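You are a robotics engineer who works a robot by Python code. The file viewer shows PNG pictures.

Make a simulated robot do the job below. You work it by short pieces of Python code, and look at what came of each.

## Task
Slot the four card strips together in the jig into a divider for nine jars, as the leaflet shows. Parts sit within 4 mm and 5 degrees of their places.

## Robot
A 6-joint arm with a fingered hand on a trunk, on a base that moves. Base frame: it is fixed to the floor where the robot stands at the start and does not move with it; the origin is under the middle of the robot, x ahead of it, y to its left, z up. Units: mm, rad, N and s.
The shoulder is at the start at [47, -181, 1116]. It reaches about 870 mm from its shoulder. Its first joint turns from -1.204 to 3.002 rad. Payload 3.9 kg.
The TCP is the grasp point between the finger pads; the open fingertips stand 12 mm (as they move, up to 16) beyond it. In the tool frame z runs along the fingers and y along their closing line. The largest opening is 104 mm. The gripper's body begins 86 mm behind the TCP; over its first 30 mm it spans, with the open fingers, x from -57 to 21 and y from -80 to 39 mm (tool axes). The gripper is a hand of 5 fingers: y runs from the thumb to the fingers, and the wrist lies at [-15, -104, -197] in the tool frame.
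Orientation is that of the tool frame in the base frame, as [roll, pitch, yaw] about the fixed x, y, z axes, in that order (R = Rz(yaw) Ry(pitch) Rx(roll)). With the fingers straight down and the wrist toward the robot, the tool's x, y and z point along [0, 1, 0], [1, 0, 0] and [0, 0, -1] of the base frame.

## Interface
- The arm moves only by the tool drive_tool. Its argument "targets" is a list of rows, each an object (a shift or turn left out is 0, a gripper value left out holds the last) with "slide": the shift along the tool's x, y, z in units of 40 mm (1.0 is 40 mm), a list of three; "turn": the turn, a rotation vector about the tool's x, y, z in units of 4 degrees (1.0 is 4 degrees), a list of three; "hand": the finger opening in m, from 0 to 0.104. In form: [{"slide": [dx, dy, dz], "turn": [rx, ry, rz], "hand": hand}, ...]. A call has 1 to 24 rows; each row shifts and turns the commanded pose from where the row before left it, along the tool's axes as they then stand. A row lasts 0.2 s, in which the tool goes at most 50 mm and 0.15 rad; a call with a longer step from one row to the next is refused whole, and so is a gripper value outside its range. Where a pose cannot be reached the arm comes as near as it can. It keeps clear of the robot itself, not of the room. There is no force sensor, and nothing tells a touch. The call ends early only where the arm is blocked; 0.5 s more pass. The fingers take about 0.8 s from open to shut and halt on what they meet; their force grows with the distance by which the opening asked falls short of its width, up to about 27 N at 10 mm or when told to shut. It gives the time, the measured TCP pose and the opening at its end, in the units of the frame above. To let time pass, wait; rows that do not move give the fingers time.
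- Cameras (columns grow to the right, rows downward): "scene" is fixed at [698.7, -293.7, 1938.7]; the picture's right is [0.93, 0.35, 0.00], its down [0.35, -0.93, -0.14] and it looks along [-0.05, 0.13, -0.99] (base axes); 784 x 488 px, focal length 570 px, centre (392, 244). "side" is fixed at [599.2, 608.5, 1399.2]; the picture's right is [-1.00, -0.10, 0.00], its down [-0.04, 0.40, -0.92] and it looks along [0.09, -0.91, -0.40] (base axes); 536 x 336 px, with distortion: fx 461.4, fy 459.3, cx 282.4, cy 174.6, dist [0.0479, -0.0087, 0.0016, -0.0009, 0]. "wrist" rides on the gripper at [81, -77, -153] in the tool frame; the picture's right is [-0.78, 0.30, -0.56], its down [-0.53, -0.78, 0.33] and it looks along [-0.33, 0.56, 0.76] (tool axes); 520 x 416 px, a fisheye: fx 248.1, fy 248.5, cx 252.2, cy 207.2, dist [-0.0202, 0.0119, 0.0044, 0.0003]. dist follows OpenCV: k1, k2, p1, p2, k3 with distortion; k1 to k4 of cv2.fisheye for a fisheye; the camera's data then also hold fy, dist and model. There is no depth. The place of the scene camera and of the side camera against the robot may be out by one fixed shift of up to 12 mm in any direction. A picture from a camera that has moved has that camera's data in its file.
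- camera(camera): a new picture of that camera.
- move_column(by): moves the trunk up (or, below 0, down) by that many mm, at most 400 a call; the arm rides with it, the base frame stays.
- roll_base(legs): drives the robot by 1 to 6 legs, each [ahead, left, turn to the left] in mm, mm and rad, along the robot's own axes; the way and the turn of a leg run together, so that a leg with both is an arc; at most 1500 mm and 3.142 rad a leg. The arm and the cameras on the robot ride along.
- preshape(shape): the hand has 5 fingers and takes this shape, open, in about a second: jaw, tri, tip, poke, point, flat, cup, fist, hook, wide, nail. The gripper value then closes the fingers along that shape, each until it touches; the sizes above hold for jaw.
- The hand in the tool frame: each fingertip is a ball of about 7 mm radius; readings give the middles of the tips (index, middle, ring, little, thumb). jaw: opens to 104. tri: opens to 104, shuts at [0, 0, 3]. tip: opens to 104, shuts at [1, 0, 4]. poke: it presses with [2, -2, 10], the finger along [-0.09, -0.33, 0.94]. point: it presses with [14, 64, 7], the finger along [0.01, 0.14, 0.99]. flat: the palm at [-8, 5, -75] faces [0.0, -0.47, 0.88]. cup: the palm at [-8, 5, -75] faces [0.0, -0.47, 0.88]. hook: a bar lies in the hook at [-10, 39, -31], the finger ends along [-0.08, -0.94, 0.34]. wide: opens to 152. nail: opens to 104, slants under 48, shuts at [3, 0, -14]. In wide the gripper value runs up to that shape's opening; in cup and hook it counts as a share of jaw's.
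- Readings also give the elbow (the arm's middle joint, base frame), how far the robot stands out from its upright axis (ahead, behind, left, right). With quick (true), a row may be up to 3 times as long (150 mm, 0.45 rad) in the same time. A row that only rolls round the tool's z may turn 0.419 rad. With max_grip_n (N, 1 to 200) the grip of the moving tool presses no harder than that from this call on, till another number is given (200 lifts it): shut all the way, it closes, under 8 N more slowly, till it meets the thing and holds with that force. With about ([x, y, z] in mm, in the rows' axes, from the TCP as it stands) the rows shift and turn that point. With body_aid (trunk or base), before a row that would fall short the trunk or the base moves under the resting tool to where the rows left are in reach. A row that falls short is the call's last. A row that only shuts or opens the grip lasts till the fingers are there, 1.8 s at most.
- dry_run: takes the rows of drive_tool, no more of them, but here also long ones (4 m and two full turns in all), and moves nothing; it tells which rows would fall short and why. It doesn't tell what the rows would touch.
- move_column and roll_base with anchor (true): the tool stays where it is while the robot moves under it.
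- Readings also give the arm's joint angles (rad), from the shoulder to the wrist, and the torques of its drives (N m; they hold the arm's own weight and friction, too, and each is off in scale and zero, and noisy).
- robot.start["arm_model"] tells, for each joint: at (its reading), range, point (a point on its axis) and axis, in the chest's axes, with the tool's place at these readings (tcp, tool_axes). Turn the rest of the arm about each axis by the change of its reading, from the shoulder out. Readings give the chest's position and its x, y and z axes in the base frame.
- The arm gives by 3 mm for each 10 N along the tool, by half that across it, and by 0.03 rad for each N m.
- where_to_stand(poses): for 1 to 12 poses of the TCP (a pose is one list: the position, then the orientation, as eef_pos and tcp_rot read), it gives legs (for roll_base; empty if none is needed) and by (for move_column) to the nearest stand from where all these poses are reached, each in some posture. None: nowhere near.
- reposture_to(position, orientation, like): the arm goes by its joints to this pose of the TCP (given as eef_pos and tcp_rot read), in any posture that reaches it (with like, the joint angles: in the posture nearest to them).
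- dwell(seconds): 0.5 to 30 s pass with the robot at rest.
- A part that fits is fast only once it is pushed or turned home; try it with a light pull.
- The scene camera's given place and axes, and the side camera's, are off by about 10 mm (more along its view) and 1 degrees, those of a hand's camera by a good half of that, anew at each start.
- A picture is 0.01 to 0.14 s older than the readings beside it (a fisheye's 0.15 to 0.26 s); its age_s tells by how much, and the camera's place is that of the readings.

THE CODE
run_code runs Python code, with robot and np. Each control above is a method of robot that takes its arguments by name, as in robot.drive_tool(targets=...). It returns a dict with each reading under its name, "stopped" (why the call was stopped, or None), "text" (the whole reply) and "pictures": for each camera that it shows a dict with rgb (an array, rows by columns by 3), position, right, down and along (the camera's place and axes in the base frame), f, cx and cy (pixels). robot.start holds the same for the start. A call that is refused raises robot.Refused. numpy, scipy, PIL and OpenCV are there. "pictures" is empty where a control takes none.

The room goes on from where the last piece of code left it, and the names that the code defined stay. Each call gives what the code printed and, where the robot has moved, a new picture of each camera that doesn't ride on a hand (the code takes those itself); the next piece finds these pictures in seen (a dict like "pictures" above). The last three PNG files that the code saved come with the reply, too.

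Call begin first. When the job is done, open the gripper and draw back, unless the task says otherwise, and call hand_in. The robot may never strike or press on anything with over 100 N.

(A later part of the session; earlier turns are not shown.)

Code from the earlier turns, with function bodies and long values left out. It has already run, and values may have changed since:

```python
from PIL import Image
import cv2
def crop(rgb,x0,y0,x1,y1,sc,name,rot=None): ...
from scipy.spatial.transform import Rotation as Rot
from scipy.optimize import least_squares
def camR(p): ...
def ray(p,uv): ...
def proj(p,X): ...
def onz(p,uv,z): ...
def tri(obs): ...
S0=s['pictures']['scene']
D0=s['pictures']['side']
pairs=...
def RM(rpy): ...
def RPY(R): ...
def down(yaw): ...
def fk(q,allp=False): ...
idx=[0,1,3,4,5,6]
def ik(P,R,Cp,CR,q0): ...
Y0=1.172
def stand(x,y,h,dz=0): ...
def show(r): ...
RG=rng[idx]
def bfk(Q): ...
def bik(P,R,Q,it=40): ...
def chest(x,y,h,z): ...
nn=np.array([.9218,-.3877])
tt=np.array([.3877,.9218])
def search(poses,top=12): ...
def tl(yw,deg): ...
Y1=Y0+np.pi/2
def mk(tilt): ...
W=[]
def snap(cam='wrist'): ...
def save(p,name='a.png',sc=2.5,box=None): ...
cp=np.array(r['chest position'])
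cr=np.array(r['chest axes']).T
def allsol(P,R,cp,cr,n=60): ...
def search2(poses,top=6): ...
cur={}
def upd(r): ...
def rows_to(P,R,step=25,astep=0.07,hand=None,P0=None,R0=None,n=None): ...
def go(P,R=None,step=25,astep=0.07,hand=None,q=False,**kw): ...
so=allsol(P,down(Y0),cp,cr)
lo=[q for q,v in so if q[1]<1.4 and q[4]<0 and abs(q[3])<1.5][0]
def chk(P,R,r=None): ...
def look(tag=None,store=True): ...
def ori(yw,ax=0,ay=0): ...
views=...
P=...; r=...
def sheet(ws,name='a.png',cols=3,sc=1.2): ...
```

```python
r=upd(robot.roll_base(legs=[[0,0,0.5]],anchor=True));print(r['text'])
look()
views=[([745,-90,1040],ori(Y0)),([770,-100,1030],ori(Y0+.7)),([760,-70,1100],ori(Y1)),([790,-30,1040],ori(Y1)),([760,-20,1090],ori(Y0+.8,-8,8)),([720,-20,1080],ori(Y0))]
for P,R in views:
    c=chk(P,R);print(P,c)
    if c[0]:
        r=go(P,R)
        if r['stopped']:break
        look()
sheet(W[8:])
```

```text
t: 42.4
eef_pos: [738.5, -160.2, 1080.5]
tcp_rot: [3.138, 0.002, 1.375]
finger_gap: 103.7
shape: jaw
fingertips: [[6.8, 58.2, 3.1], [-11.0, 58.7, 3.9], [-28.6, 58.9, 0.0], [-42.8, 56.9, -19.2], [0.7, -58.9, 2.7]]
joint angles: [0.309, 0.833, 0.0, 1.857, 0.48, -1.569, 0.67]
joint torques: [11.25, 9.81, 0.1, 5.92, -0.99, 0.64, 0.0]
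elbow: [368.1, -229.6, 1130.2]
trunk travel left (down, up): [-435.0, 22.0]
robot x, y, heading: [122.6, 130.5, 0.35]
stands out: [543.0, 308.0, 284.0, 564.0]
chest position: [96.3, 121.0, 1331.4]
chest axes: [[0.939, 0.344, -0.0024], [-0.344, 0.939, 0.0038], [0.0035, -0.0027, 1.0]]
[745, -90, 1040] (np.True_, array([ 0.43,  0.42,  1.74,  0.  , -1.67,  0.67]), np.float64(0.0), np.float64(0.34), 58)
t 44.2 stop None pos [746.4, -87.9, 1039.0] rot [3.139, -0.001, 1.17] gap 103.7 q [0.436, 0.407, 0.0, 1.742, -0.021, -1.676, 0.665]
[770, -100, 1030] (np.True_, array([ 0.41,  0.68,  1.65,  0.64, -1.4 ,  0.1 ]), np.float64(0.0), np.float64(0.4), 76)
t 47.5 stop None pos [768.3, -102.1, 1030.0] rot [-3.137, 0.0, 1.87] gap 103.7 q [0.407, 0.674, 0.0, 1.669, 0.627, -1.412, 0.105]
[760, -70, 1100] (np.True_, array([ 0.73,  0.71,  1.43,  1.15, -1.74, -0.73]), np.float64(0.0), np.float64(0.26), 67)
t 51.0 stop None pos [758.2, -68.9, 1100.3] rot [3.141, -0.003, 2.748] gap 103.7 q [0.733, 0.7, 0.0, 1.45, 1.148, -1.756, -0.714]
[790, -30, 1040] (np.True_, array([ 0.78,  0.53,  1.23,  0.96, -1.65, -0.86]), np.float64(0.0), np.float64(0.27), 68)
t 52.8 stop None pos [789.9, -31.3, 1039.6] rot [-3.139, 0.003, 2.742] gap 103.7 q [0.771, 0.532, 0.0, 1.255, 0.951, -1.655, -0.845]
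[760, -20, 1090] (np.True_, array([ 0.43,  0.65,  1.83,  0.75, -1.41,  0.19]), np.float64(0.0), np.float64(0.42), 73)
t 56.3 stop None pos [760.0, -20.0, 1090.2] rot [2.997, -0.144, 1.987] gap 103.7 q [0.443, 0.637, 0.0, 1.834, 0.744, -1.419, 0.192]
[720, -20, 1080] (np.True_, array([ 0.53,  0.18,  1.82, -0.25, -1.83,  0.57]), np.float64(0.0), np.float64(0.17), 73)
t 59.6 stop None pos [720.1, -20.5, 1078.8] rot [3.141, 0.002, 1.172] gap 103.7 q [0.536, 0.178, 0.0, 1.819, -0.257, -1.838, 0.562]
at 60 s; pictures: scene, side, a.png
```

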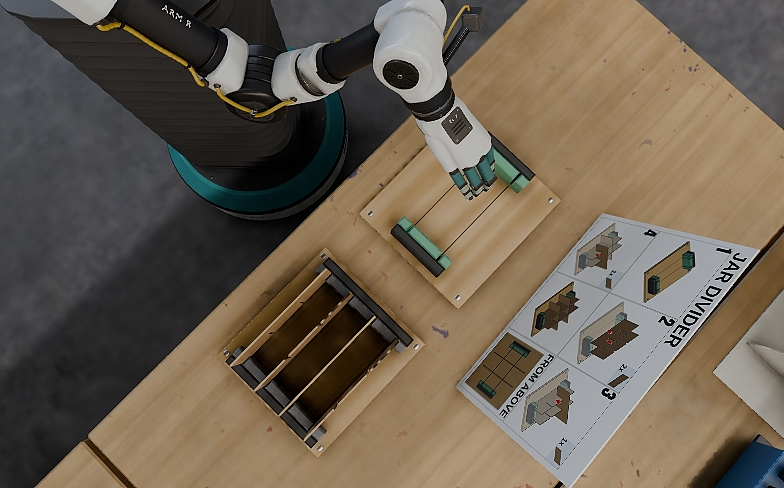

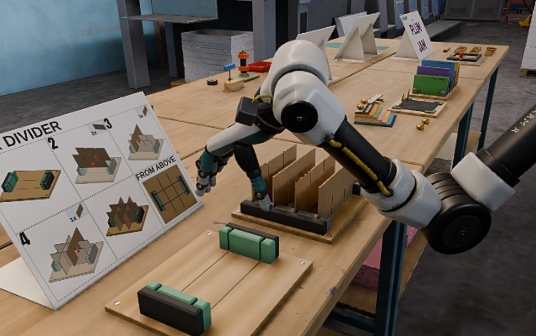

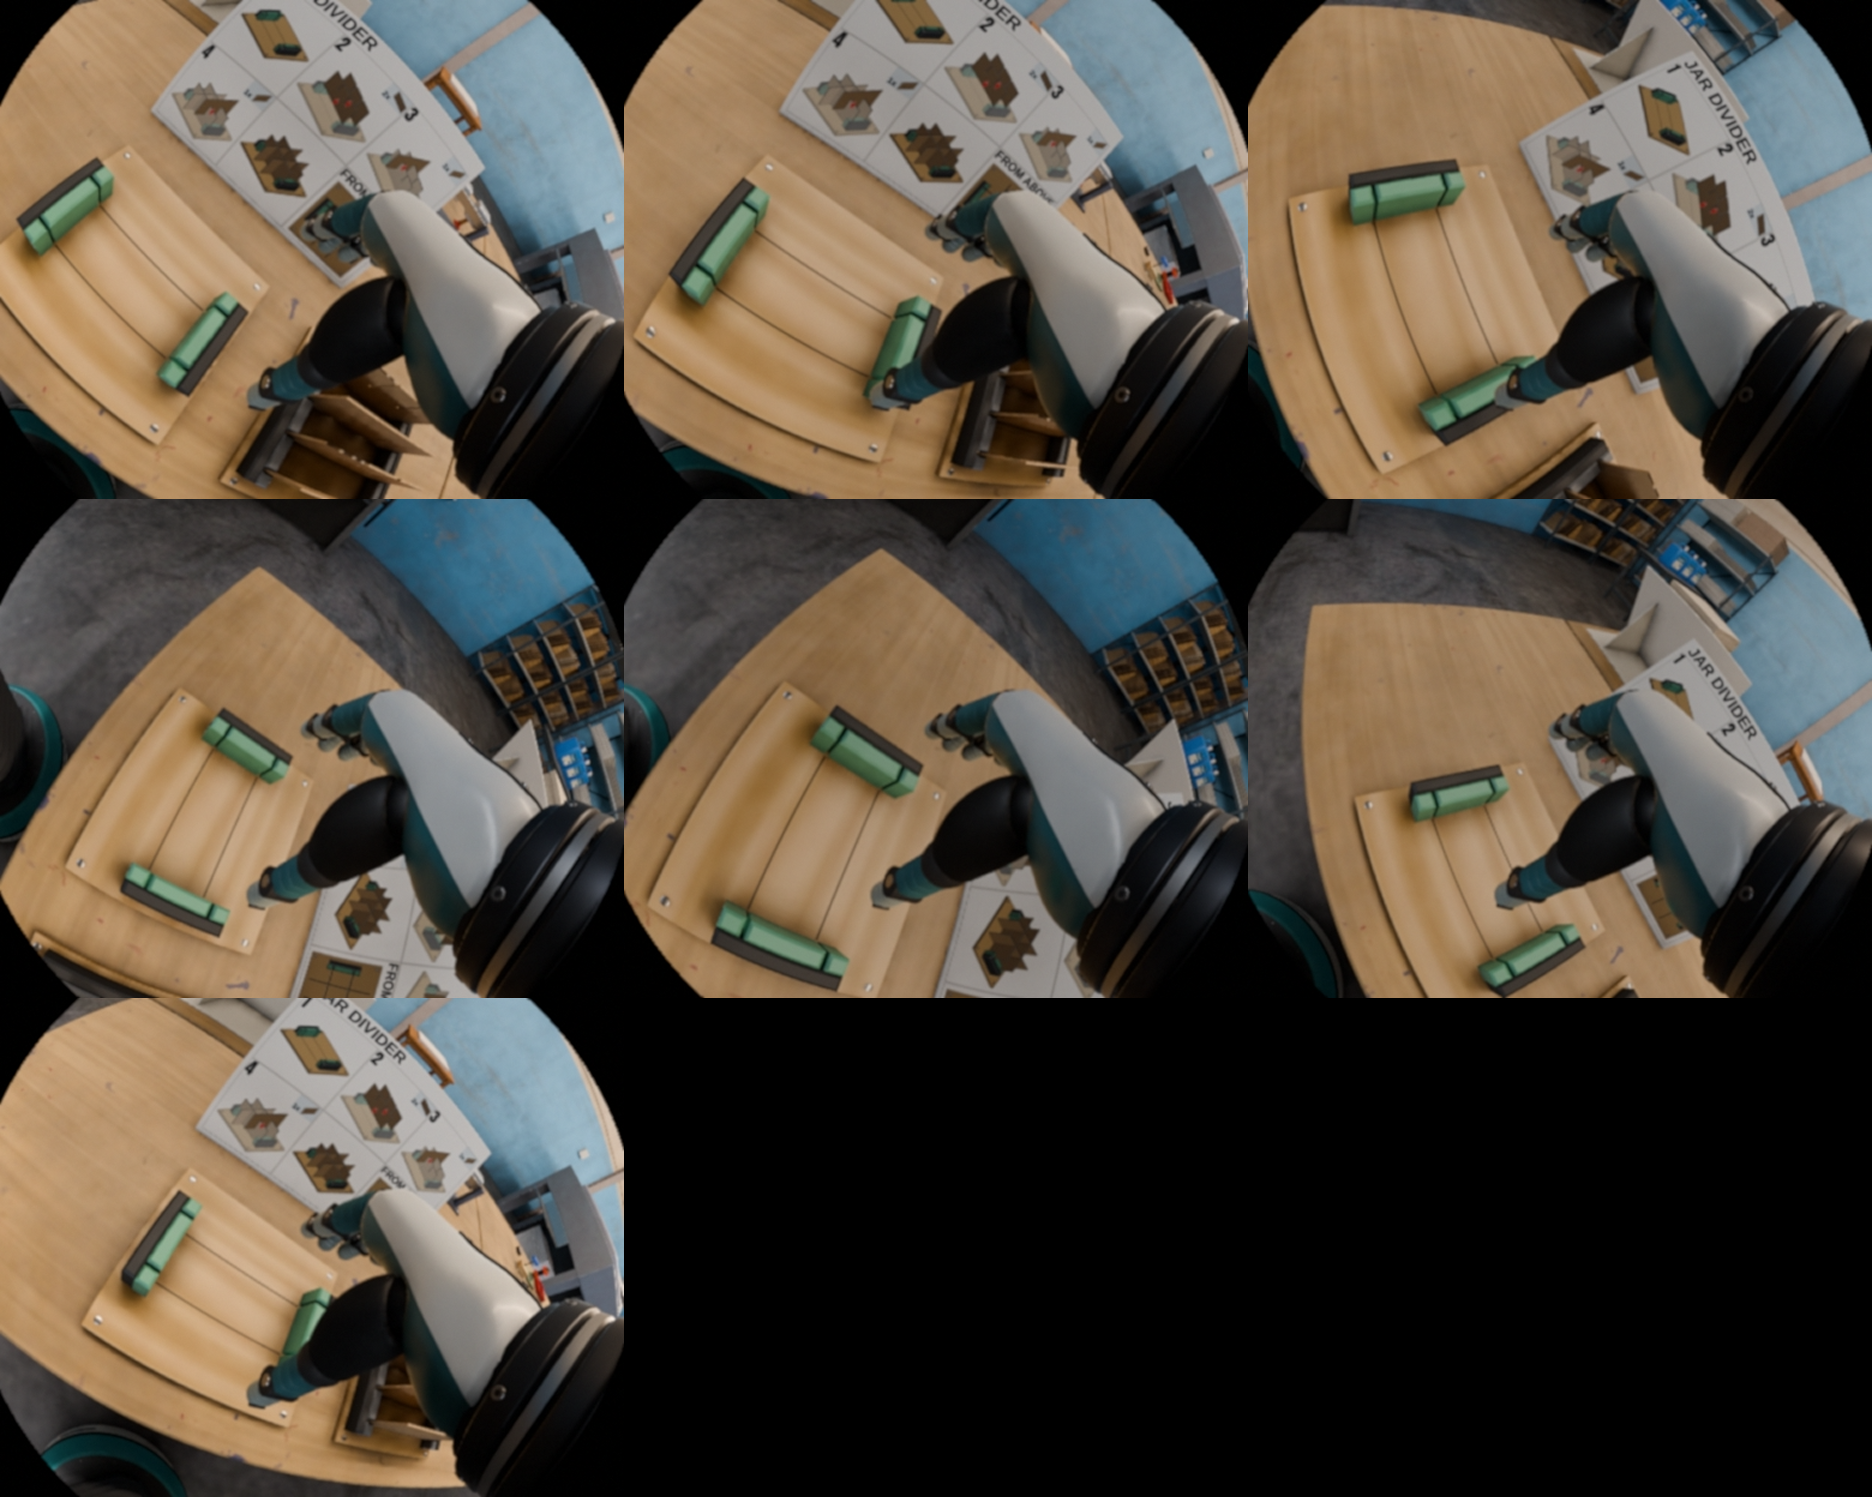

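```python
man={'JA':[(0,122,152),(2,148+0,143),(4,173,193),(5,233,248),(6,249,324),(8,258,287)],
'JB':[(0,37,252),(4,85,335),(5,84,292),(6,85,288),(8,156,428),(9,250,447)],
'JC':[(4,53,104),(5,190,113),(6,264,169),(8,128,156),(9,143,166),(10,234,175)],
'JD':[(5,59,129),(6,145,111),(9,27,331),(10,54,206),(11,183,199)],
'RA':[(0,93,300),(1,55,342),(3,110,436),(4,162,382),(5,115,383),(6,67,393)],
'RB':[(3,123,240),(4,241,234),(0,174,178)],
'RC':[(0,239,381),(1,240,437),(2,149,477)]}
L={}
for k,v in man.items():
    X,e=tri([(W[i],(u/1.2,vv/1.2)) for i,u,vv in v]);L[k]=X;print(k,X,e)
L['RD']=L['RB']+L['RC']-L['RA']
def patch(rgb,uv,h=8,sc=8):
    M=np.array([[1/sc,0,uv[0]-h-0.5+0.5/sc],[0,1/sc,uv[1]-h-0.5+0.5/sc]])
    return cv2.warpAffine(rgb,M,(int(2*h*sc),int(2*h*sc)),flags=cv2.INTER_CUBIC|cv2.WARP_INVERSE_MAP)
def blob(rgb,uv,h=6,rad=3.5):
    im=rgb.astype(float);f=im[...,2]/(im[...,0]+8)
    H,Wd=f.shape;u,v=uv
    if not(h+3<u<Wd-h-3 and h+3<v<H-h-3): return None
    x0,y0=int(u)-h-2,int(v)-h-2;p=f[y0:y0+2*h+5,x0:x0+2*h+5];b=im[y0:y0+2*h+5,x0:x0+2*h+5,2]
    bg=np.median(p);g=cv2.GaussianBlur(np.clip(p-bg,0,None)*(b>55),(0,0),1.0)
    yy,xx=np.mgrid[:p.shape[0],:p.shape[1]];xx=xx+x0+.5;yy=yy+y0+.5
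    g[np.hypot(xx-u,yy-v)>h]=0;j=np.unravel_index(g.argmax(),g.shape);c=np.array([xx[j],yy[j]])
    for _ in range(5):
        wgt=np.clip(p-bg-0.04,0,None)*np.clip(rad+.5-np.hypot(xx-c[0],yy-c[1]),0,1)
        if wgt.sum()<1e-6: return None
        c=np.array([(wgt*xx).sum(),(wgt*yy).sum()])/wgt.sum()
    return c,g.max()
def grid(tiles,cols,name):
    tiles=list(tiles)
    while len(tiles)%cols: tiles.append(np.zeros_like(tiles[0]))
    Image.fromarray(np.vstack([np.hstack(tiles[i:i+cols]) for i in range(0,len(tiles),cols)])).save(name)
cand=[];tiles=[]
for i,w in enumerate(W):
    for k,X in L.items():
        uv=proj(w,X);b=blob(w['rgb'],uv,6,4)
        if b is None or b[1]<0.05: continue
        t=patch(w['rgb'],b[0],10,6).copy();cv2.drawMarker(t,(60,60),(255,0,0),cv2.MARKER_CROSS,8,1);cv2.putText(t,f'{len(cand)}:{i}{k}',(2,14),0,.5,(255,255,0),1)
        tiles.append(t);cand.append((i,k,b[0]))
grid(tiles,12,'a.png')
```

```text
JA [ 810.71 -205.    887.48] [4.5, 1.6, 6.3, 4.6, 7.7, 1.2]
JB [ 609.36 -117.44  890.14] [3.3, 5.2, 2.5, 7.5, 0.8, 3.4]
JC [917.71  27.98 880.88] [5.4, 2.8, 5.4, 1.2, 2.6, 4.7]
JD [707.84 116.93 879.19] [2.0, 1.0, 4.1, 2.0, 5.3]
RA [ 561.32 -218.6   901.  ] [3.9, 2.2, 4.2, 5.4, 0.7, 9.1]
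RB [ 773.74 -303.22  905.64] [0.8, 1.0, 1.0]
RC [ 462.53 -448.09  867.78] [2.7, 3.5, 3.7]
at 60 s; pictures: a.png
```

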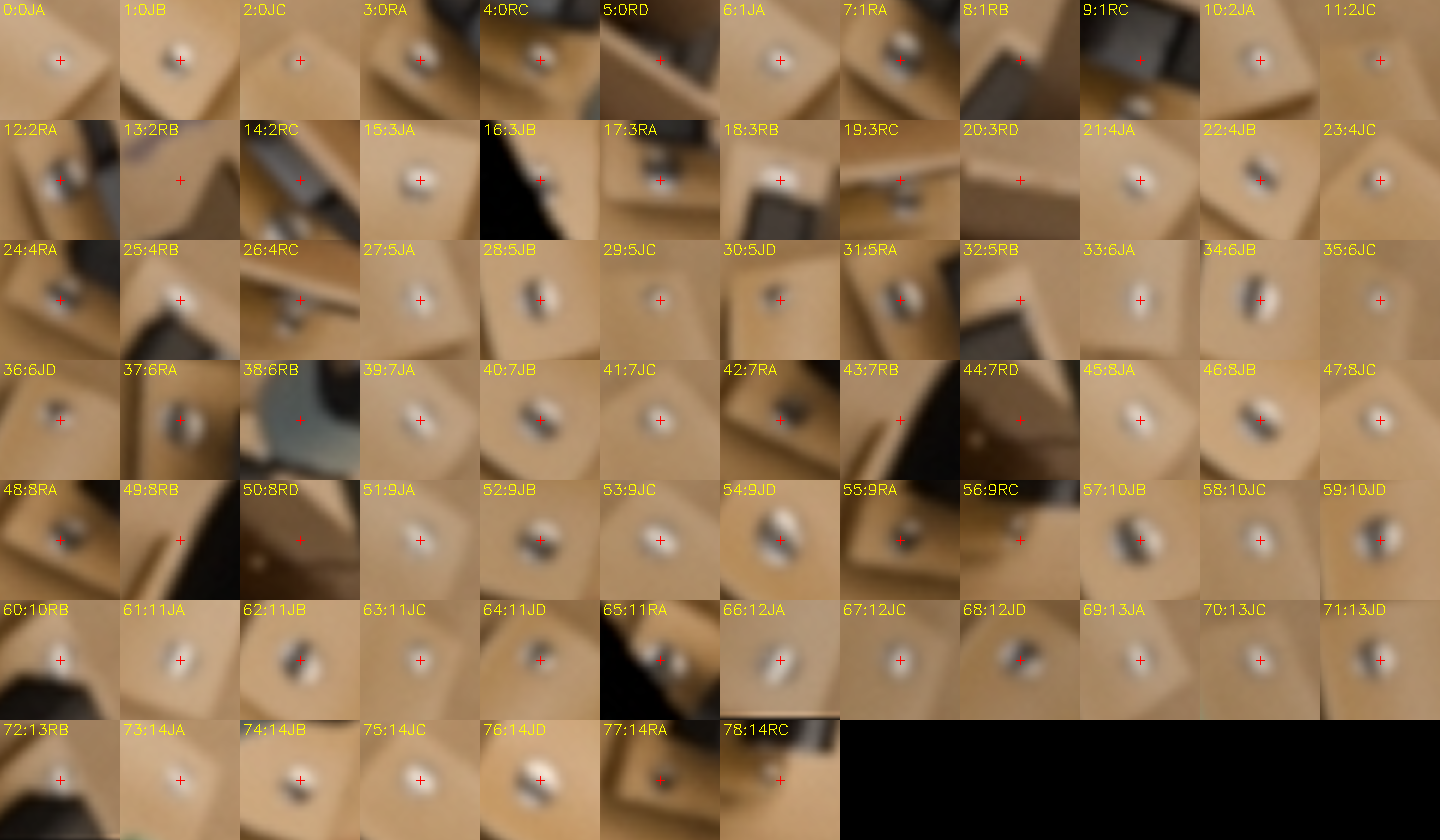

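```python
good=[0,1,2,3,4,6,7,10,11,12,15,21,22,23,27,28,29,30,31,33,34,35,36,37,39,40,41,42,45,46,47,48,51,52,53,54,55,57,58,59,61,62,63,64,66,67,68,69,70,71,73,74,75,76,77,18,25,60,72]
OBS=[cand[i] for i in good if cand[i][1]!='RC']
def adj(p,d):
    R=camR(p);u,_,v=np.linalg.svd(R);R=u@v
    q=dict(p);q['position']=p['position']+R@d[:3];R2=R@Rot.from_rotvec(np.array(d[3:6])/1000).as_matrix()
    q['right'],q['down'],q['along']=R2.T;return q
names=['JA','JB','JC','JD','RA','RB']
def res(x):
    Ls=dict(zip(names,x[6:24].reshape(-1,3)));cams=[adj(w,x[:6]) for w in W]
    return np.concatenate([proj(cams[i],Ls[k])-uv for i,k,uv in OBS])
x0=np.r_[np.zeros(6),np.concatenate([L[k] for k in names])]
o=least_squares(res,x0,loss='soft_l1',f_scale=.7);e=o.fun.reshape(-1,2)
print(o.x[:6],np.sqrt((e**2).mean()));print(o.x[6:].reshape(-1,3))
print(np.sqrt(np.diag(np.linalg.inv(o.jac.T@o.jac)))*np.sqrt((e**2).mean()))
for i in range(len(W)): print(i,[(k,list(np.round(ee,1))) for (j,k,_),ee in zip(OBS,e.tolist()) if j==i].__repr__().replace('np.float64',''))
for w in W[:3]+W[7:9]: print(w['R'].T@(w['position']-w['P']),Rot.from_matrix(w['R'].T@camR(w)).as_rotvec()*1000)
```

```text
[ 5.31 -2.07  2.34 -1.32 10.62 -4.64] 0.4886542148434588
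[[ 815.62 -212.24  892.69]
 [ 613.35 -124.42  893.42]
 [ 916.69   17.4   890.52]
 [ 713.46  104.87  891.79]
 [ 561.07 -226.68  893.03]
 [ 774.03 -319.15  895.18]]
[1.31 1.08 1.3  2.7  2.41 1.12 0.53 0.45 1.76 0.38 0.38 1.77 0.98 0.59 2.07 0.56 0.8  2.25 0.43 0.43 1.79 0.84 0.91 2.56]
0 [('JA', [(0.1), (-0.1)]), ('JB', [(-0.2), (-0.0)]), ('JC', [(-0.2), (0.0)]), ('RA', [(0.0), (0.7)])]
1 [('JA', [(0.2), (-0.5)]), ('RA', [(0.4), (-0.5)])]
2 [('JA', [(-0.7), (-0.2)]), ('JC', [(-0.4), (0.2)]), ('RA', [(-0.6), (0.0)])]
3 [('JA', [(0.6), (-0.0)]), ('RB', [(0.2), (0.1)])]
4 [('JA', [(0.1), (0.7)]), ('JB', [(0.6), (-0.7)]), ('JC', [(0.1), (0.4)]), ('RB', [(-0.3), (0.9)])]
5 [('JA', [(0.2), (0.1)]), ('JB', [(-0.4), (0.0)]), ('JC', [(-0.2), (-0.0)]), ('JD', [(-0.7), (-0.2)]), ('RA', [(-0.6), (0.1)])]
6 [('JA', [(0.2), (-0.3)]), ('JB', [(-0.0), (-0.4)]), ('JC', [(-0.2), (0.4)]), ('JD', [(-0.2), (-0.2)]), ('RA', [(-0.1), (-0.5)])]
7 [('JA', [(0.2), (-0.1)]), ('JB', [(0.1), (-0.2)]), ('JC', [(-0.1), (-0.6)]), ('RA', [(1.2), (-1.3)])]
8 [('JA', [(-0.1), (-0.4)]), ('JB', [(-0.1), (-0.0)]), ('JC', [(-0.3), (-0.5)]), ('RA', [(0.5), (-0.7)])]
9 [('JA', [(-0.3), (-0.0)]), ('JB', [(-0.7), (0.5)]), ('JC', [(-0.7), (-0.3)]), ('JD', [(-0.4), (-1.0)]), ('RA', [(-0.4), (0.3)])]
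10 [('JB', [(0.3), (0.1)]), ('JC', [(0.7), (-0.3)]), ('JD', [(0.6), (0.1)]), ('RB', [(1.0), (-0.3)])]
11 [('JA', [(0.7), (0.2)]), ('JB', [(0.3), (0.8)]), ('JC', [(0.7), (0.4)]), ('JD', [(0.5), (-0.1)])]
12 [('JA', [(-1.4), (-0.3)]), ('JC', [(-1.1), (0.4)]), ('JD', [(-0.1), (0.9)])]
13 [('JA', [(-0.3), (-0.1)]), ('JC', [(0.0), (0.1)]), ('JD', [(-0.7), (0.0)]), ('RB', [(-0.3), (-0.3)])]
14 [('JA', [(0.4), (0.5)]), ('JB', [(0.2), (1.4)]), ('JC', [(0.4), (0.2)]), ('JD', [(0.4), (1.1)]), ('RA', [(0.4), (0.4)])]
[  81.27  -76.42 -151.3 ] [-673.28  669.58 2505.51]
[  81.17  -78.11 -150.83] [-672.52  674.3  2506.68]
[  79.44  -75.63 -151.55] [-674.86  672.82 2506.39]
[  80.92  -77.97 -150.2 ] [-675.44  671.64 2506.51]
[  80.59  -77.9  -150.34] [-673.18  670.55 2506.28]
at 60 s; pictures: none, as the robot has not moved
```

```python
for w in W: print(w['R'].T@(w['position']-w['P']),Rot.from_matrix(w['R'].T@camR(w)).as_rotvec()*1000)
tcm=np.mean([w['R'].T@(w['position']-w['P']) for w in W],0);Rcm=Rot.from_matrix([w['R'].T@camR(w) for w in W]).mean().as_matrix()
def from_tcp(w,P=None,R=None):
    P=w['P'] if P is None else P;R=w['R'] if R is None else R
    q=dict(w);q['position']=P+R@tcm;q['right'],q['down'],q['along']=(R@Rcm).T;return q
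def fkpose(r):
    p,R=fk(r['joint angles']);cr=np.array(r['chest axes']).T;return cr@p+r['chest position'],cr@R
def mixcam(w,a):
    b=from_tcp(w);q=dict(w);q['position']=a*w['position']+(1-a)*b['position']
    q['right'],q['down'],q['along']=Rot.from_matrix([camR(w),camR(b)]).mean([a+1e-9,1-a+1e-9]).as_matrix().T;return q
for nm,base in [('cam',W),('tcp',[from_tcp(w) for w in W]),('mix',[mixcam(w,.5) for w in W]),('fk',[from_tcp(w,*fkpose(w['r'])) for w in W])]:
    def res(x):
        Ls=dict(zip(names,x[6:24].reshape(-1,3)));cams=[adj(w,x[:6]) for w in base]
        return np.concatenate([proj(cams[i],Ls[k])-uv for i,k,uv in OBS])
    o=least_squares(res,x0,loss='soft_l1',f_scale=.7);print(nm,o.x[:6],np.sqrt((o.fun**2).mean()),o.x[6:].reshape(-1,3)[:,2])
for w in W:
    p,R=fkpose(w['r']);print(w['P']-p,Rot.from_matrix(w['R']@R.T).as_rotvec()*1000)
```

```text
[  81.27  -76.42 -151.3 ] [-673.28  669.58 2505.51]
[  81.17  -78.11 -150.83] [-672.52  674.3  2506.68]
[  79.44  -75.63 -151.55] [-674.86  672.82 2506.39]
[  81.15  -77.06 -153.42] [-671.89  670.16 2507.28]
[  80.44  -78.3  -151.4 ] [-674.29  674.21 2505.68]
[  81.    -77.72 -151.26] [-672.09  670.64 2506.57]
[  82.04  -80.13 -153.23] [-674.23  674.97 2506.06]
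[  80.92  -77.97 -150.2 ] [-675.44  671.64 2506.51]
[  80.59  -77.9  -150.34] [-673.18  670.55 2506.28]
[  77.83  -78.24 -151.63] [-675.35  673.18 2503.8 ]
[  82.08  -77.53 -151.5 ] [-673.07  670.83 2507.37]
[  82.33  -78.29 -149.44] [-674.72  669.7  2504.82]
[  81.87  -77.56 -152.53] [-678.06  670.66 2507.44]
[  81.44  -77.7  -151.69] [-672.93  669.12 2504.25]
[  81.28  -77.02 -152.58] [-671.39  671.27 2504.61]
cam [ 5.31 -2.07  2.34 -1.32 10.62 -4.64] 0.4886542148434588 [892.69 893.42 890.52 891.79 893.03 895.18]
tcp [ 6.74 -3.62  2.31 -3.76  7.91 -2.95] 0.5805535051663713 [892.32 894.13 891.31 892.8  892.77 895.32]
mix [ 6.24 -3.02  2.36 -2.76  9.   -3.7 ] 0.42313532490595607 [892.53 893.87 891.19 892.49 893.05 895.1 ]
fk [ 7.32 -2.56  2.82  1.43  5.37 -4.96] 0.474486788312753 [895.42 896.8  894.94 896.54 896.06 899.16]
[-1.64 -3.78 -2.66] [ 3.41 -2.44 -1.19]
[-1.05 -3.5  -2.88] [ 2.63 -0.92  0.19]
[-1.4  -2.59 -2.78] [ 1.75 -0.18  2.15]
[-1.64 -2.87 -2.31] [ 1.86 -1.06 -1.19]
[ 0.64 -2.63 -1.95] [ 4.01 -1.61  0.77]
[-0.23 -2.97 -2.5 ] [ 3.77 -1.36 -0.4 ]
[ 0.76 -2.6  -2.72] [ 2.48 -1.51  0.04]
[-0.03 -4.53  0.17] [4.08 0.34 0.9 ]
[ 0.95 -4.55 -1.82] [ 4.51 -0.19  0.34]
[ 2.4  -2.31 -2.82] [5.67 1.62 0.22]
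[ 0.78 -3.6  -4.53] [ 4.32  2.15 -0.48]
[ 1.41 -3.13 -2.65] [ 5.01  3.34 -0.59]
[ 0.57 -3.14 -1.7 ] [2.99 1.22 2.8 ]
[ 1.32 -2.68 -2.5 ] [ 3.53 -0.44 -0.51]
[ 1.04 -2.88 -3.21] [ 3.49 -0.   -0.6 ]
at 60 s; pictures: none, as the robot has not moved
```

```python
base=[mixcam(w,.55) for w in W]
NV=len(W)
def res(x):
    Ls=dict(zip(names,x[6:24].reshape(-1,3)));dv=x[24:].reshape(-1,6);cams=[adj(adj(w,x[:6]),d) for w,d in zip(base,dv)]
    z=x[6:24].reshape(-1,3)[:,2]
    return np.concatenate([(proj(cams[i],Ls[k])-uv)/.35 for i,k,uv in OBS]+[(dv/[.5,.5,.5,1,1,1]).ravel(),(z[:5]-z[:5].mean())/.3])
o=least_squares(res,np.r_[x0,np.zeros(6*NV)],loss='soft_l1',f_scale=2)
HE=o.x[:6].copy();L.update(dict(zip(names,o.x[6:24].reshape(-1,3))));DV=o.x[24:].reshape(-1,6)
print(HE,L,np.sqrt((o.fun[:2*len(OBS)]**2).mean())*.35)
C=[adj(adj(w,HE),d) for w,d in zip(base,DV)]
so={'JA':(457.6,297.6),'JB':(369.8,213.4),'JC':(550.4,200.2),'JD':(463.6,119.4),'RA':(323,255.6),'RB':(415.8,346.6),'RC':(226.2,353),'RD':(319.8,448.2)}
do={'JA':(209.4,234),'JB':(302.4,262.6),'JC':(117,303),'RA':(329.7,235.3),'RB':(238,210.7),'RC':(368,191.8)}
def fitcam(p,ob):
    ks=[k for k in ob if k in names]
    f=lambda d:np.r_[np.concatenate([(proj(adj(p,d),L[k])-ob[k])/.3 for k in ks]),d/[10,10,15,17,17,17]]
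    o=least_squares(f,np.zeros(6));print(o.x,o.fun[:-6]*.3);return o.x
dS=fitcam(S0,so);dD=fitcam(D0,do);S=adj(S0,dS);D=adj(D0,dD)
for k,(a,b) in pairs.items(): print(k,*tri([(S,a),(D,b)]))
save(W[12],'a.png',6,(90,150,290,416));save(W[9],'b.png',6,(10,120,280,360));save(W[1],'c.png',5,(30,130,290,390))
```

```text
[ 5.38 -1.54  1.89  1.12 11.23 -3.04] {'JA': array([ 816.11, -211.92,  892.93]), 'JB': array([ 613.88, -124.16,  893.  ]), 'JC': array([916.06,  17.37, 892.83]), 'JD': array([713.84, 105.05, 892.92]), 'RA': array([ 561.19, -226.15,  892.87]), 'RB': array([ 774.79, -319.7 ,  893.93]), 'RC': array([ 462.53, -448.09,  867.78]), 'RD': array([ 674.96, -532.71,  872.42])} 0.26533454146699903
[  2.35  -0.73  18.48 -16.48  17.8    2.06] [ 0.17  0.11  0.28  0.23  0.07 -0.15 -0.15  0.1  -0.17 -0.18 -0.19 -0.12]
[20.14  1.51 -9.36  1.61 -0.72  7.75] [-0.22  0.11 -0.09 -0.28  0.17  0.    0.36  0.42 -0.24 -0.24]
j_a [ 815.65 -211.87  893.25] [0.1, 0.1]
j_b [ 613.46 -123.86  892.61] [0.2, 0.2]
j_c [916.25  17.18 892.66] [0.2, 0.2]
r_a [ 561.87 -226.38  893.65] [0.2, 0.2]
r_b [ 774.77 -319.87  893.29] [0.5, 0.5]
r_c [ 465.51 -447.68  892.42] [0.6, 0.6]
s1n [ 587.11 -251.19  993.52] [0.9, 0.9]
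s1f [ 501.17 -448.89  989.79] [0.2, 0.2]
s2n [ 637.46 -272.86  993.64] [1.1, 1.1]
s2f [ 551.77 -471.33  989.93] [0.1, 0.1]
s3n [ 688.22 -295.01  995.34] [1.3, 1.3]
s3f [ 602.51 -493.25  991.06] [0.7, 0.7]
s4n [ 737.42 -315.84  996.3 ] [0.5, 0.5]
s4f [ 653.26 -514.99  991.39] [1.0, 1.0]
at 60 s; pictures: a.png, b.png, c.png
```

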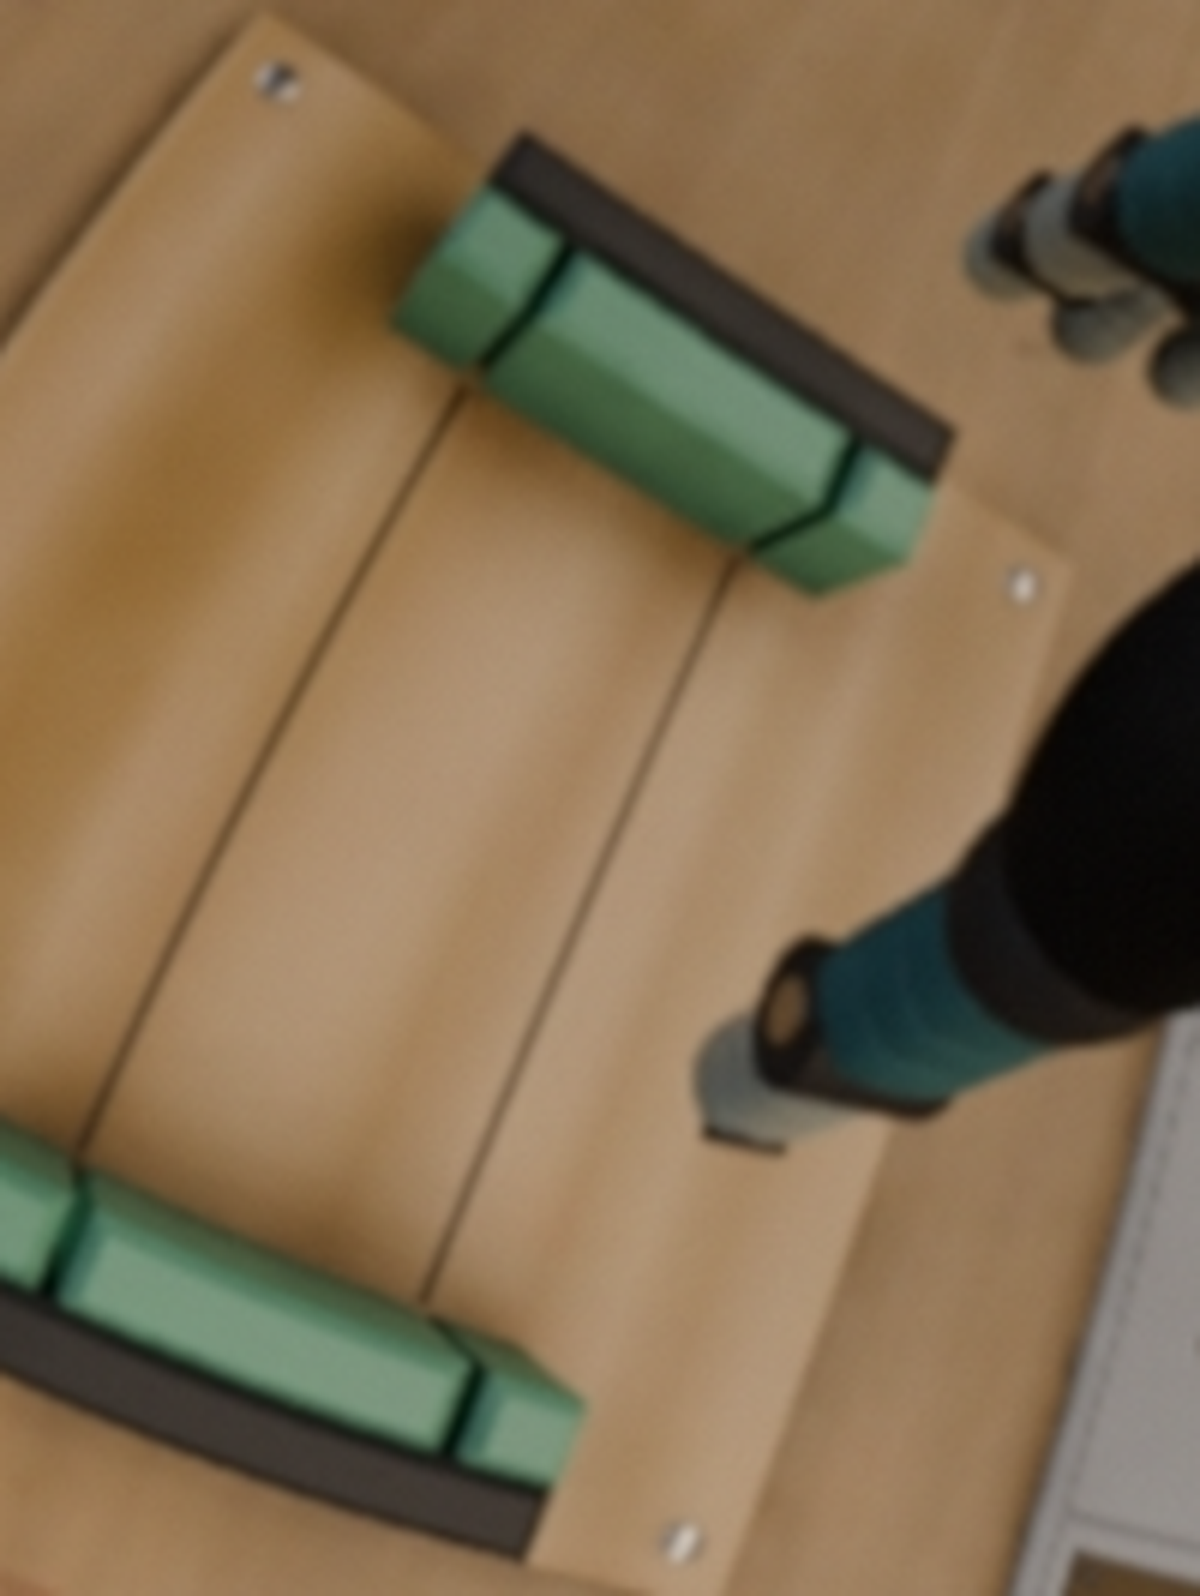

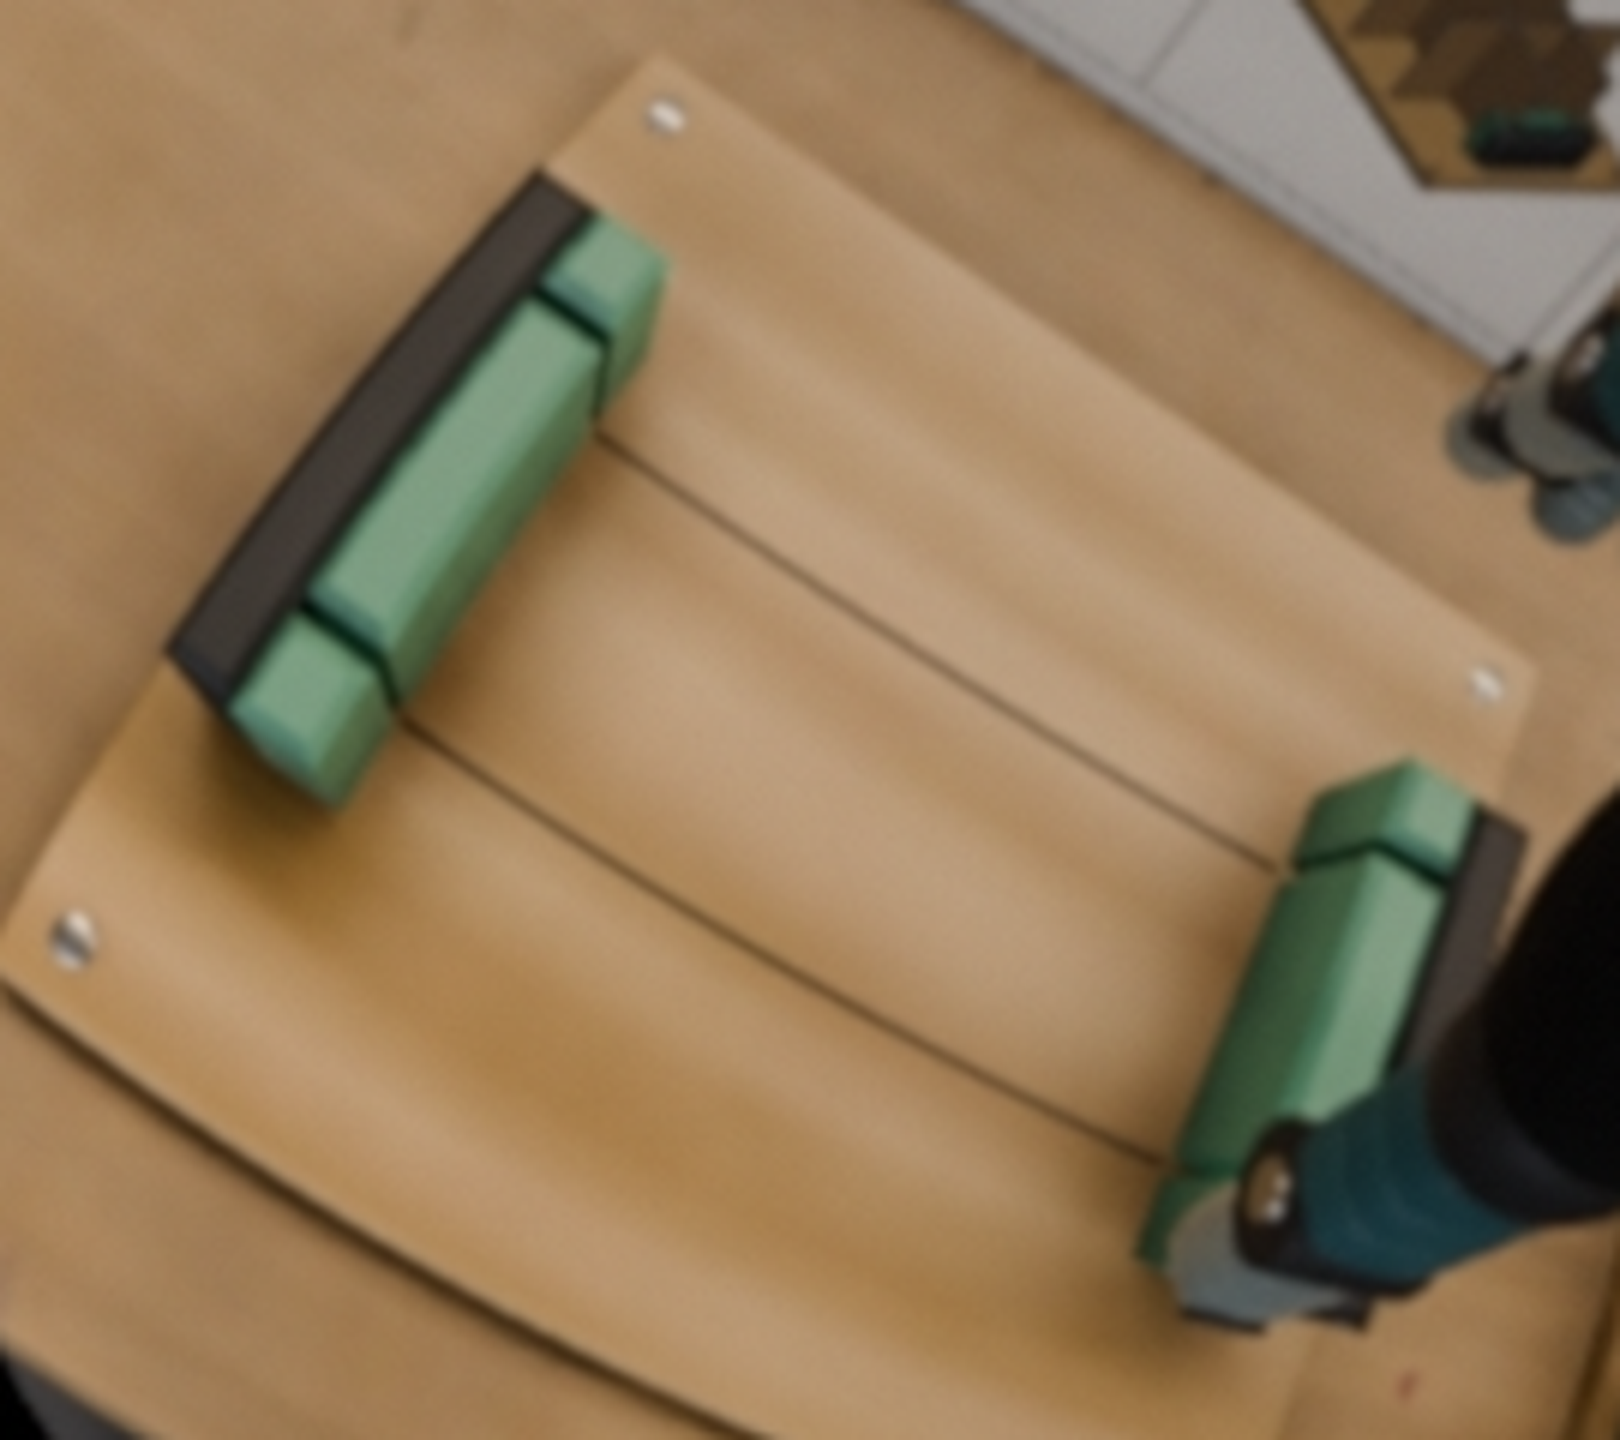

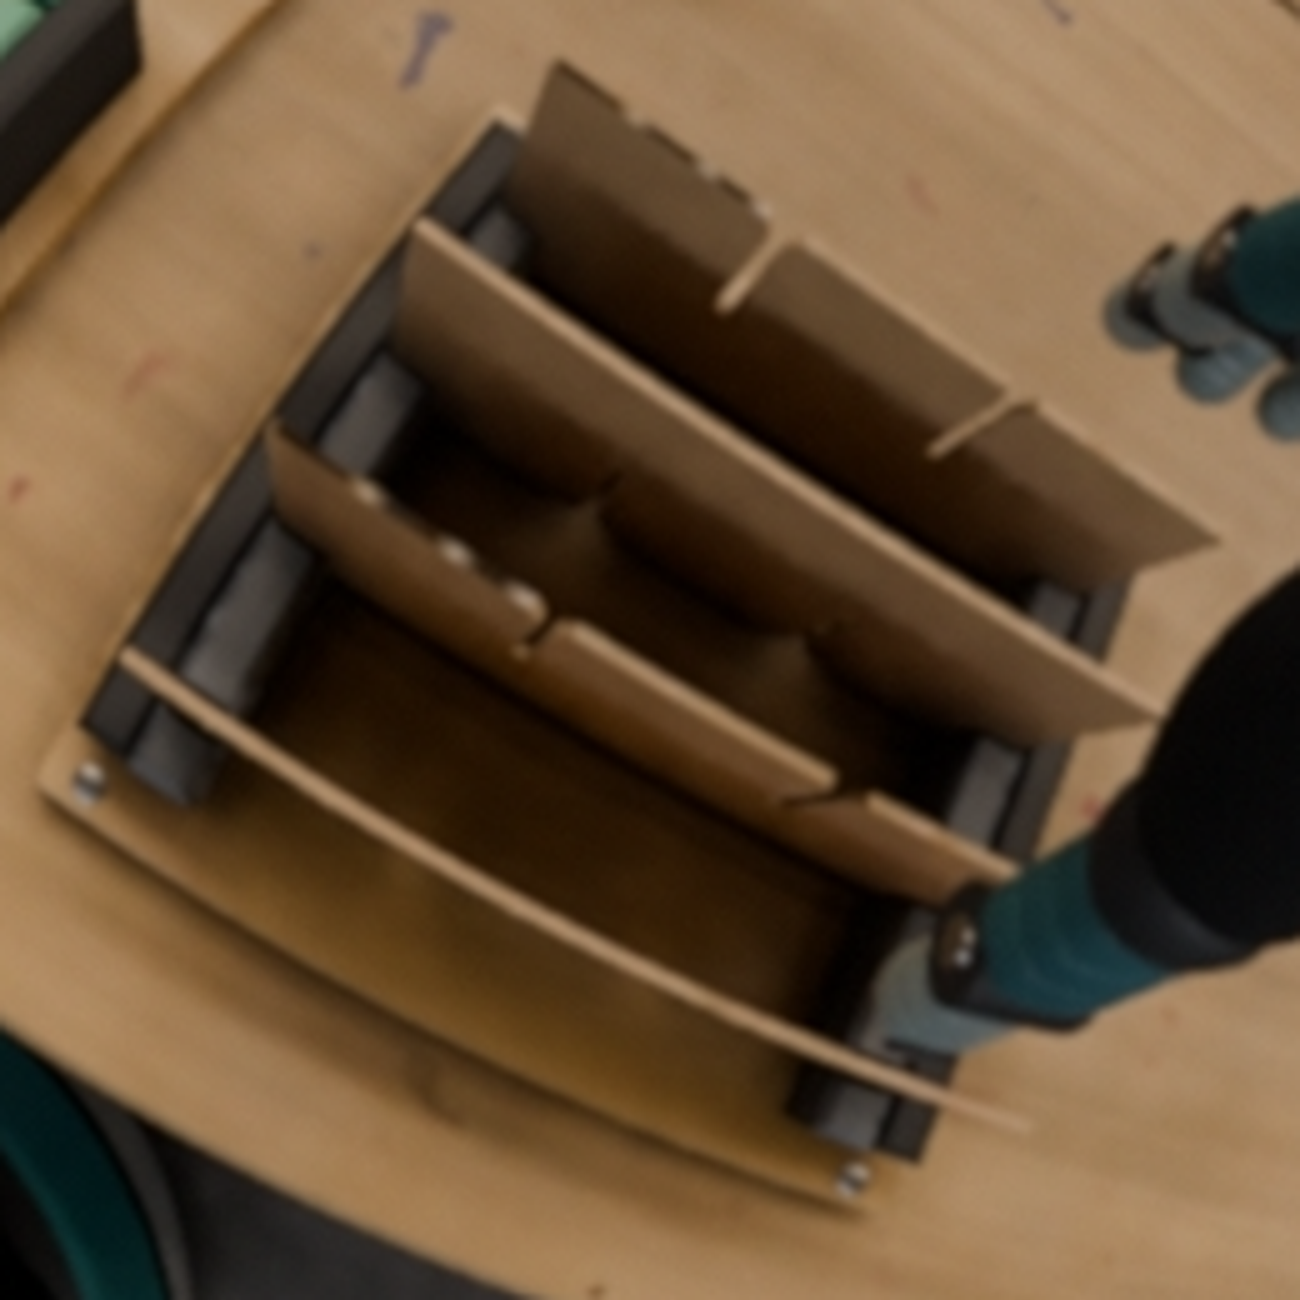

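```python
J0=np.mean([L[k] for k in ('JA','JB','JC','JD')],0)
dn=(L['JA']-L['JB']+L['JC']-L['JD'])[:2];dt=(L['JC']-L['JA']+L['JD']-L['JB'])[:2]
a1=np.arctan2(dn[1],dn[0]);a2=np.arctan2(dt[1],dt[0])-np.pi/2;print(J0,a1,a2,np.linalg.norm(dn)/2,np.linalg.norm(dt)/2)
PH=(a1+a2)/2;RJ=RM([0,0,PH]);O=np.array([J0[0],J0[1],0])
# local frame: a = away from robot (n), b = to the left (t), z
def Wd(p): return np.array(p,float)@RJ.T+O
def Lc(X): return (np.array(X,float)-O)@RJ
def rect(p,o,e1,e2,r1,r2,sc=4,gr=10,gain=1):
    a=np.arange(r1[0],r1[1],1/sc)+.5/sc;b=np.arange(r2[1],r2[0],-1/sc)-.5/sc
    A,B=np.meshgrid(a,b);X=np.array(o,float)+A[...,None]*np.array(e1)+B[...,None]*np.array(e2)
    uv=proj(p,Wd(X.reshape(-1,3))).reshape(*A.shape,2)-.5
    im=cv2.remap(p['rgb'],uv[...,0].astype('f4'),uv[...,1].astype('f4'),cv2.INTER_CUBIC)
    im=np.clip(im*float(gain),0,255).astype('u1')
    if gr:
        for v in np.arange(np.ceil(r1[0]/gr)*gr,r1[1],gr):
            x=int(round((v-r1[0])*sc));cv2.line(im,(x,0),(x,5),(255,255,0),1)
            if v%(2*gr)==0: cv2.putText(im,str(int(v)),(x-10,17),0,.35,(255,255,0),1)
            for w_ in np.arange(np.ceil(r2[0]/gr)*gr,r2[1],gr):
                y=int(round((r2[1]-w_)*sc))
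                if 0<=y<im.shape[0] and 0<=x<im.shape[1]: im[y,x]=(255,0,0);im[y,max(x-1,0)]=(255,0,0);im[max(y-1,0),x]=(255,0,0);im[max(y-1,0),max(x-1,0)]=(255,0,0)
        for v in np.arange(np.ceil(r2[0]/gr)*gr,r2[1],gr):
            y=int(round((r2[1]-v)*sc));cv2.putText(im,str(int(v)),(2,y+4),0,.35,(255,255,0),1)
    return im
for k in pairs: print(k,Lc(tri([(S,pairs[k][0]),(D,pairs[k][1])])[0]))
# block corners
X,e=tri([(C[12],(90+525/6,150+130/6)),(C[9],(10+168/6,120+650/6)),(S,(345+716/5,95+181/5))]);print(Lc(X),e)
X,e=tri([(C[12],(90+957/6,150+430/6)),(C[9],(10+540/6,120+168/6)),(S,(345+952/5,95+400/5))]);print(Lc(X),e)
X,e=tri([(C[12],(90+392/6,150+322/6)),(C[9],(10+340/6,120+810/6)),(S,(345+633/5,95+277/5))]);print(Lc(X),e)
ea,eb,ez=np.eye(3)
grid([rect(c,[0,0,892],ea,eb,(-70,70),(-140,140),3) for c in (C[9],C[10],C[12],S)],4,'a.png')
```

```text
[764.97 -53.41 892.92] -0.40929328529483305 -0.4111639866433099 220.42708651347814 250.09222655440027
j_a [ 109.67 -125.1   893.25]
j_b [-110.85 -125.03  892.61]
j_c [110.57 125.07 892.66]
r_a [-117.27 -239.61  893.65]
r_b [ 115.25 -240.44  893.29]
r_c [-117.38 -480.99  892.42]
s1n [ -84.23 -252.3   993.52]
s1f [ -84.19 -467.87  989.79]
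s2n [ -29.42 -252.09  993.64]
s2f [ -28.84 -468.27  989.93]
s3n [  25.97 -252.16  995.34]
s3f [  26.44 -468.14  991.06]
s4n [  79.39 -251.64  996.3 ]
s4f [  81.64 -467.84  991.39]
[-57.37 124.17 937.15] [0.0, 0.2, 0.2]
[ 57.35 125.05 935.38] [0.3, 0.1, 0.3]
[-58.28  91.44 895.16] [0.3, 0.3, 0.1]
at 60 s; pictures: a.png
```

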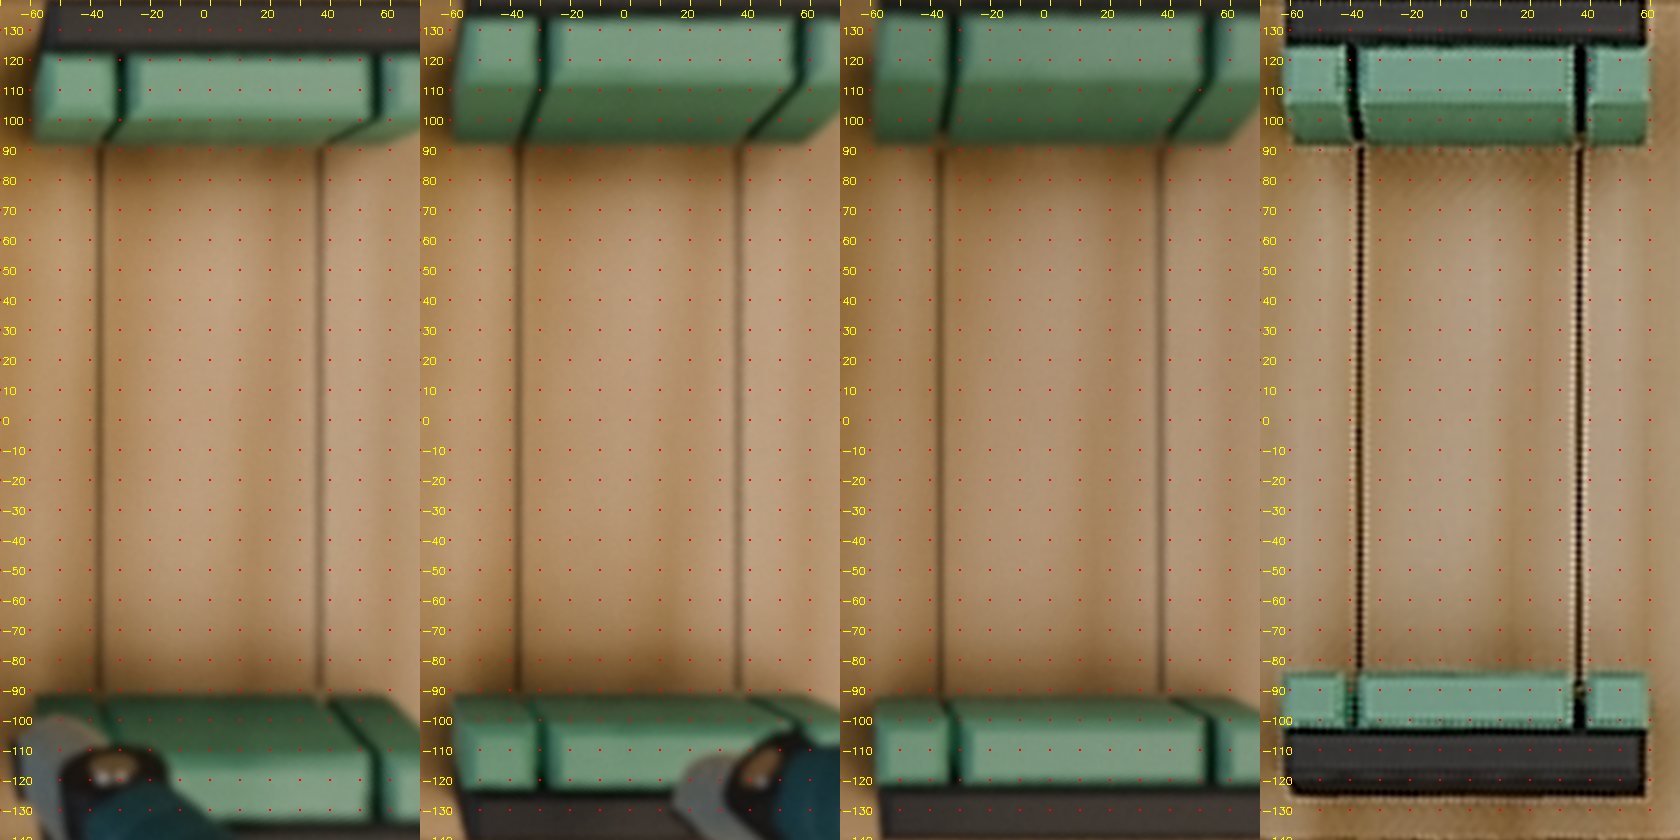

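```python
grid([rect(c,[0,0,936],ea,eb,(-65,65),r2,6) for c in (C[9],C[10],C[12],C[11],S) for r2 in ((80,135),(-135,-80))],2,'a.png')
grid([rect(c,[a,-360,0],eb,ez,(-125,125),(880,1005),3.4,gain=1.4) for c,a in ((C[0],-84),(D,-84),(C[2],81),(C[1],81),(C[0],81),(C[1],26))],2,'b.png')
grid([rect(c,[0,-360,992],ea,eb,(-100,100),(-125,125),3) for c in (C[0],C[1],C[2],C[3],S)],3,'c.png')
```

```text
at 60 s; pictures: a.png, b.png, c.png
```

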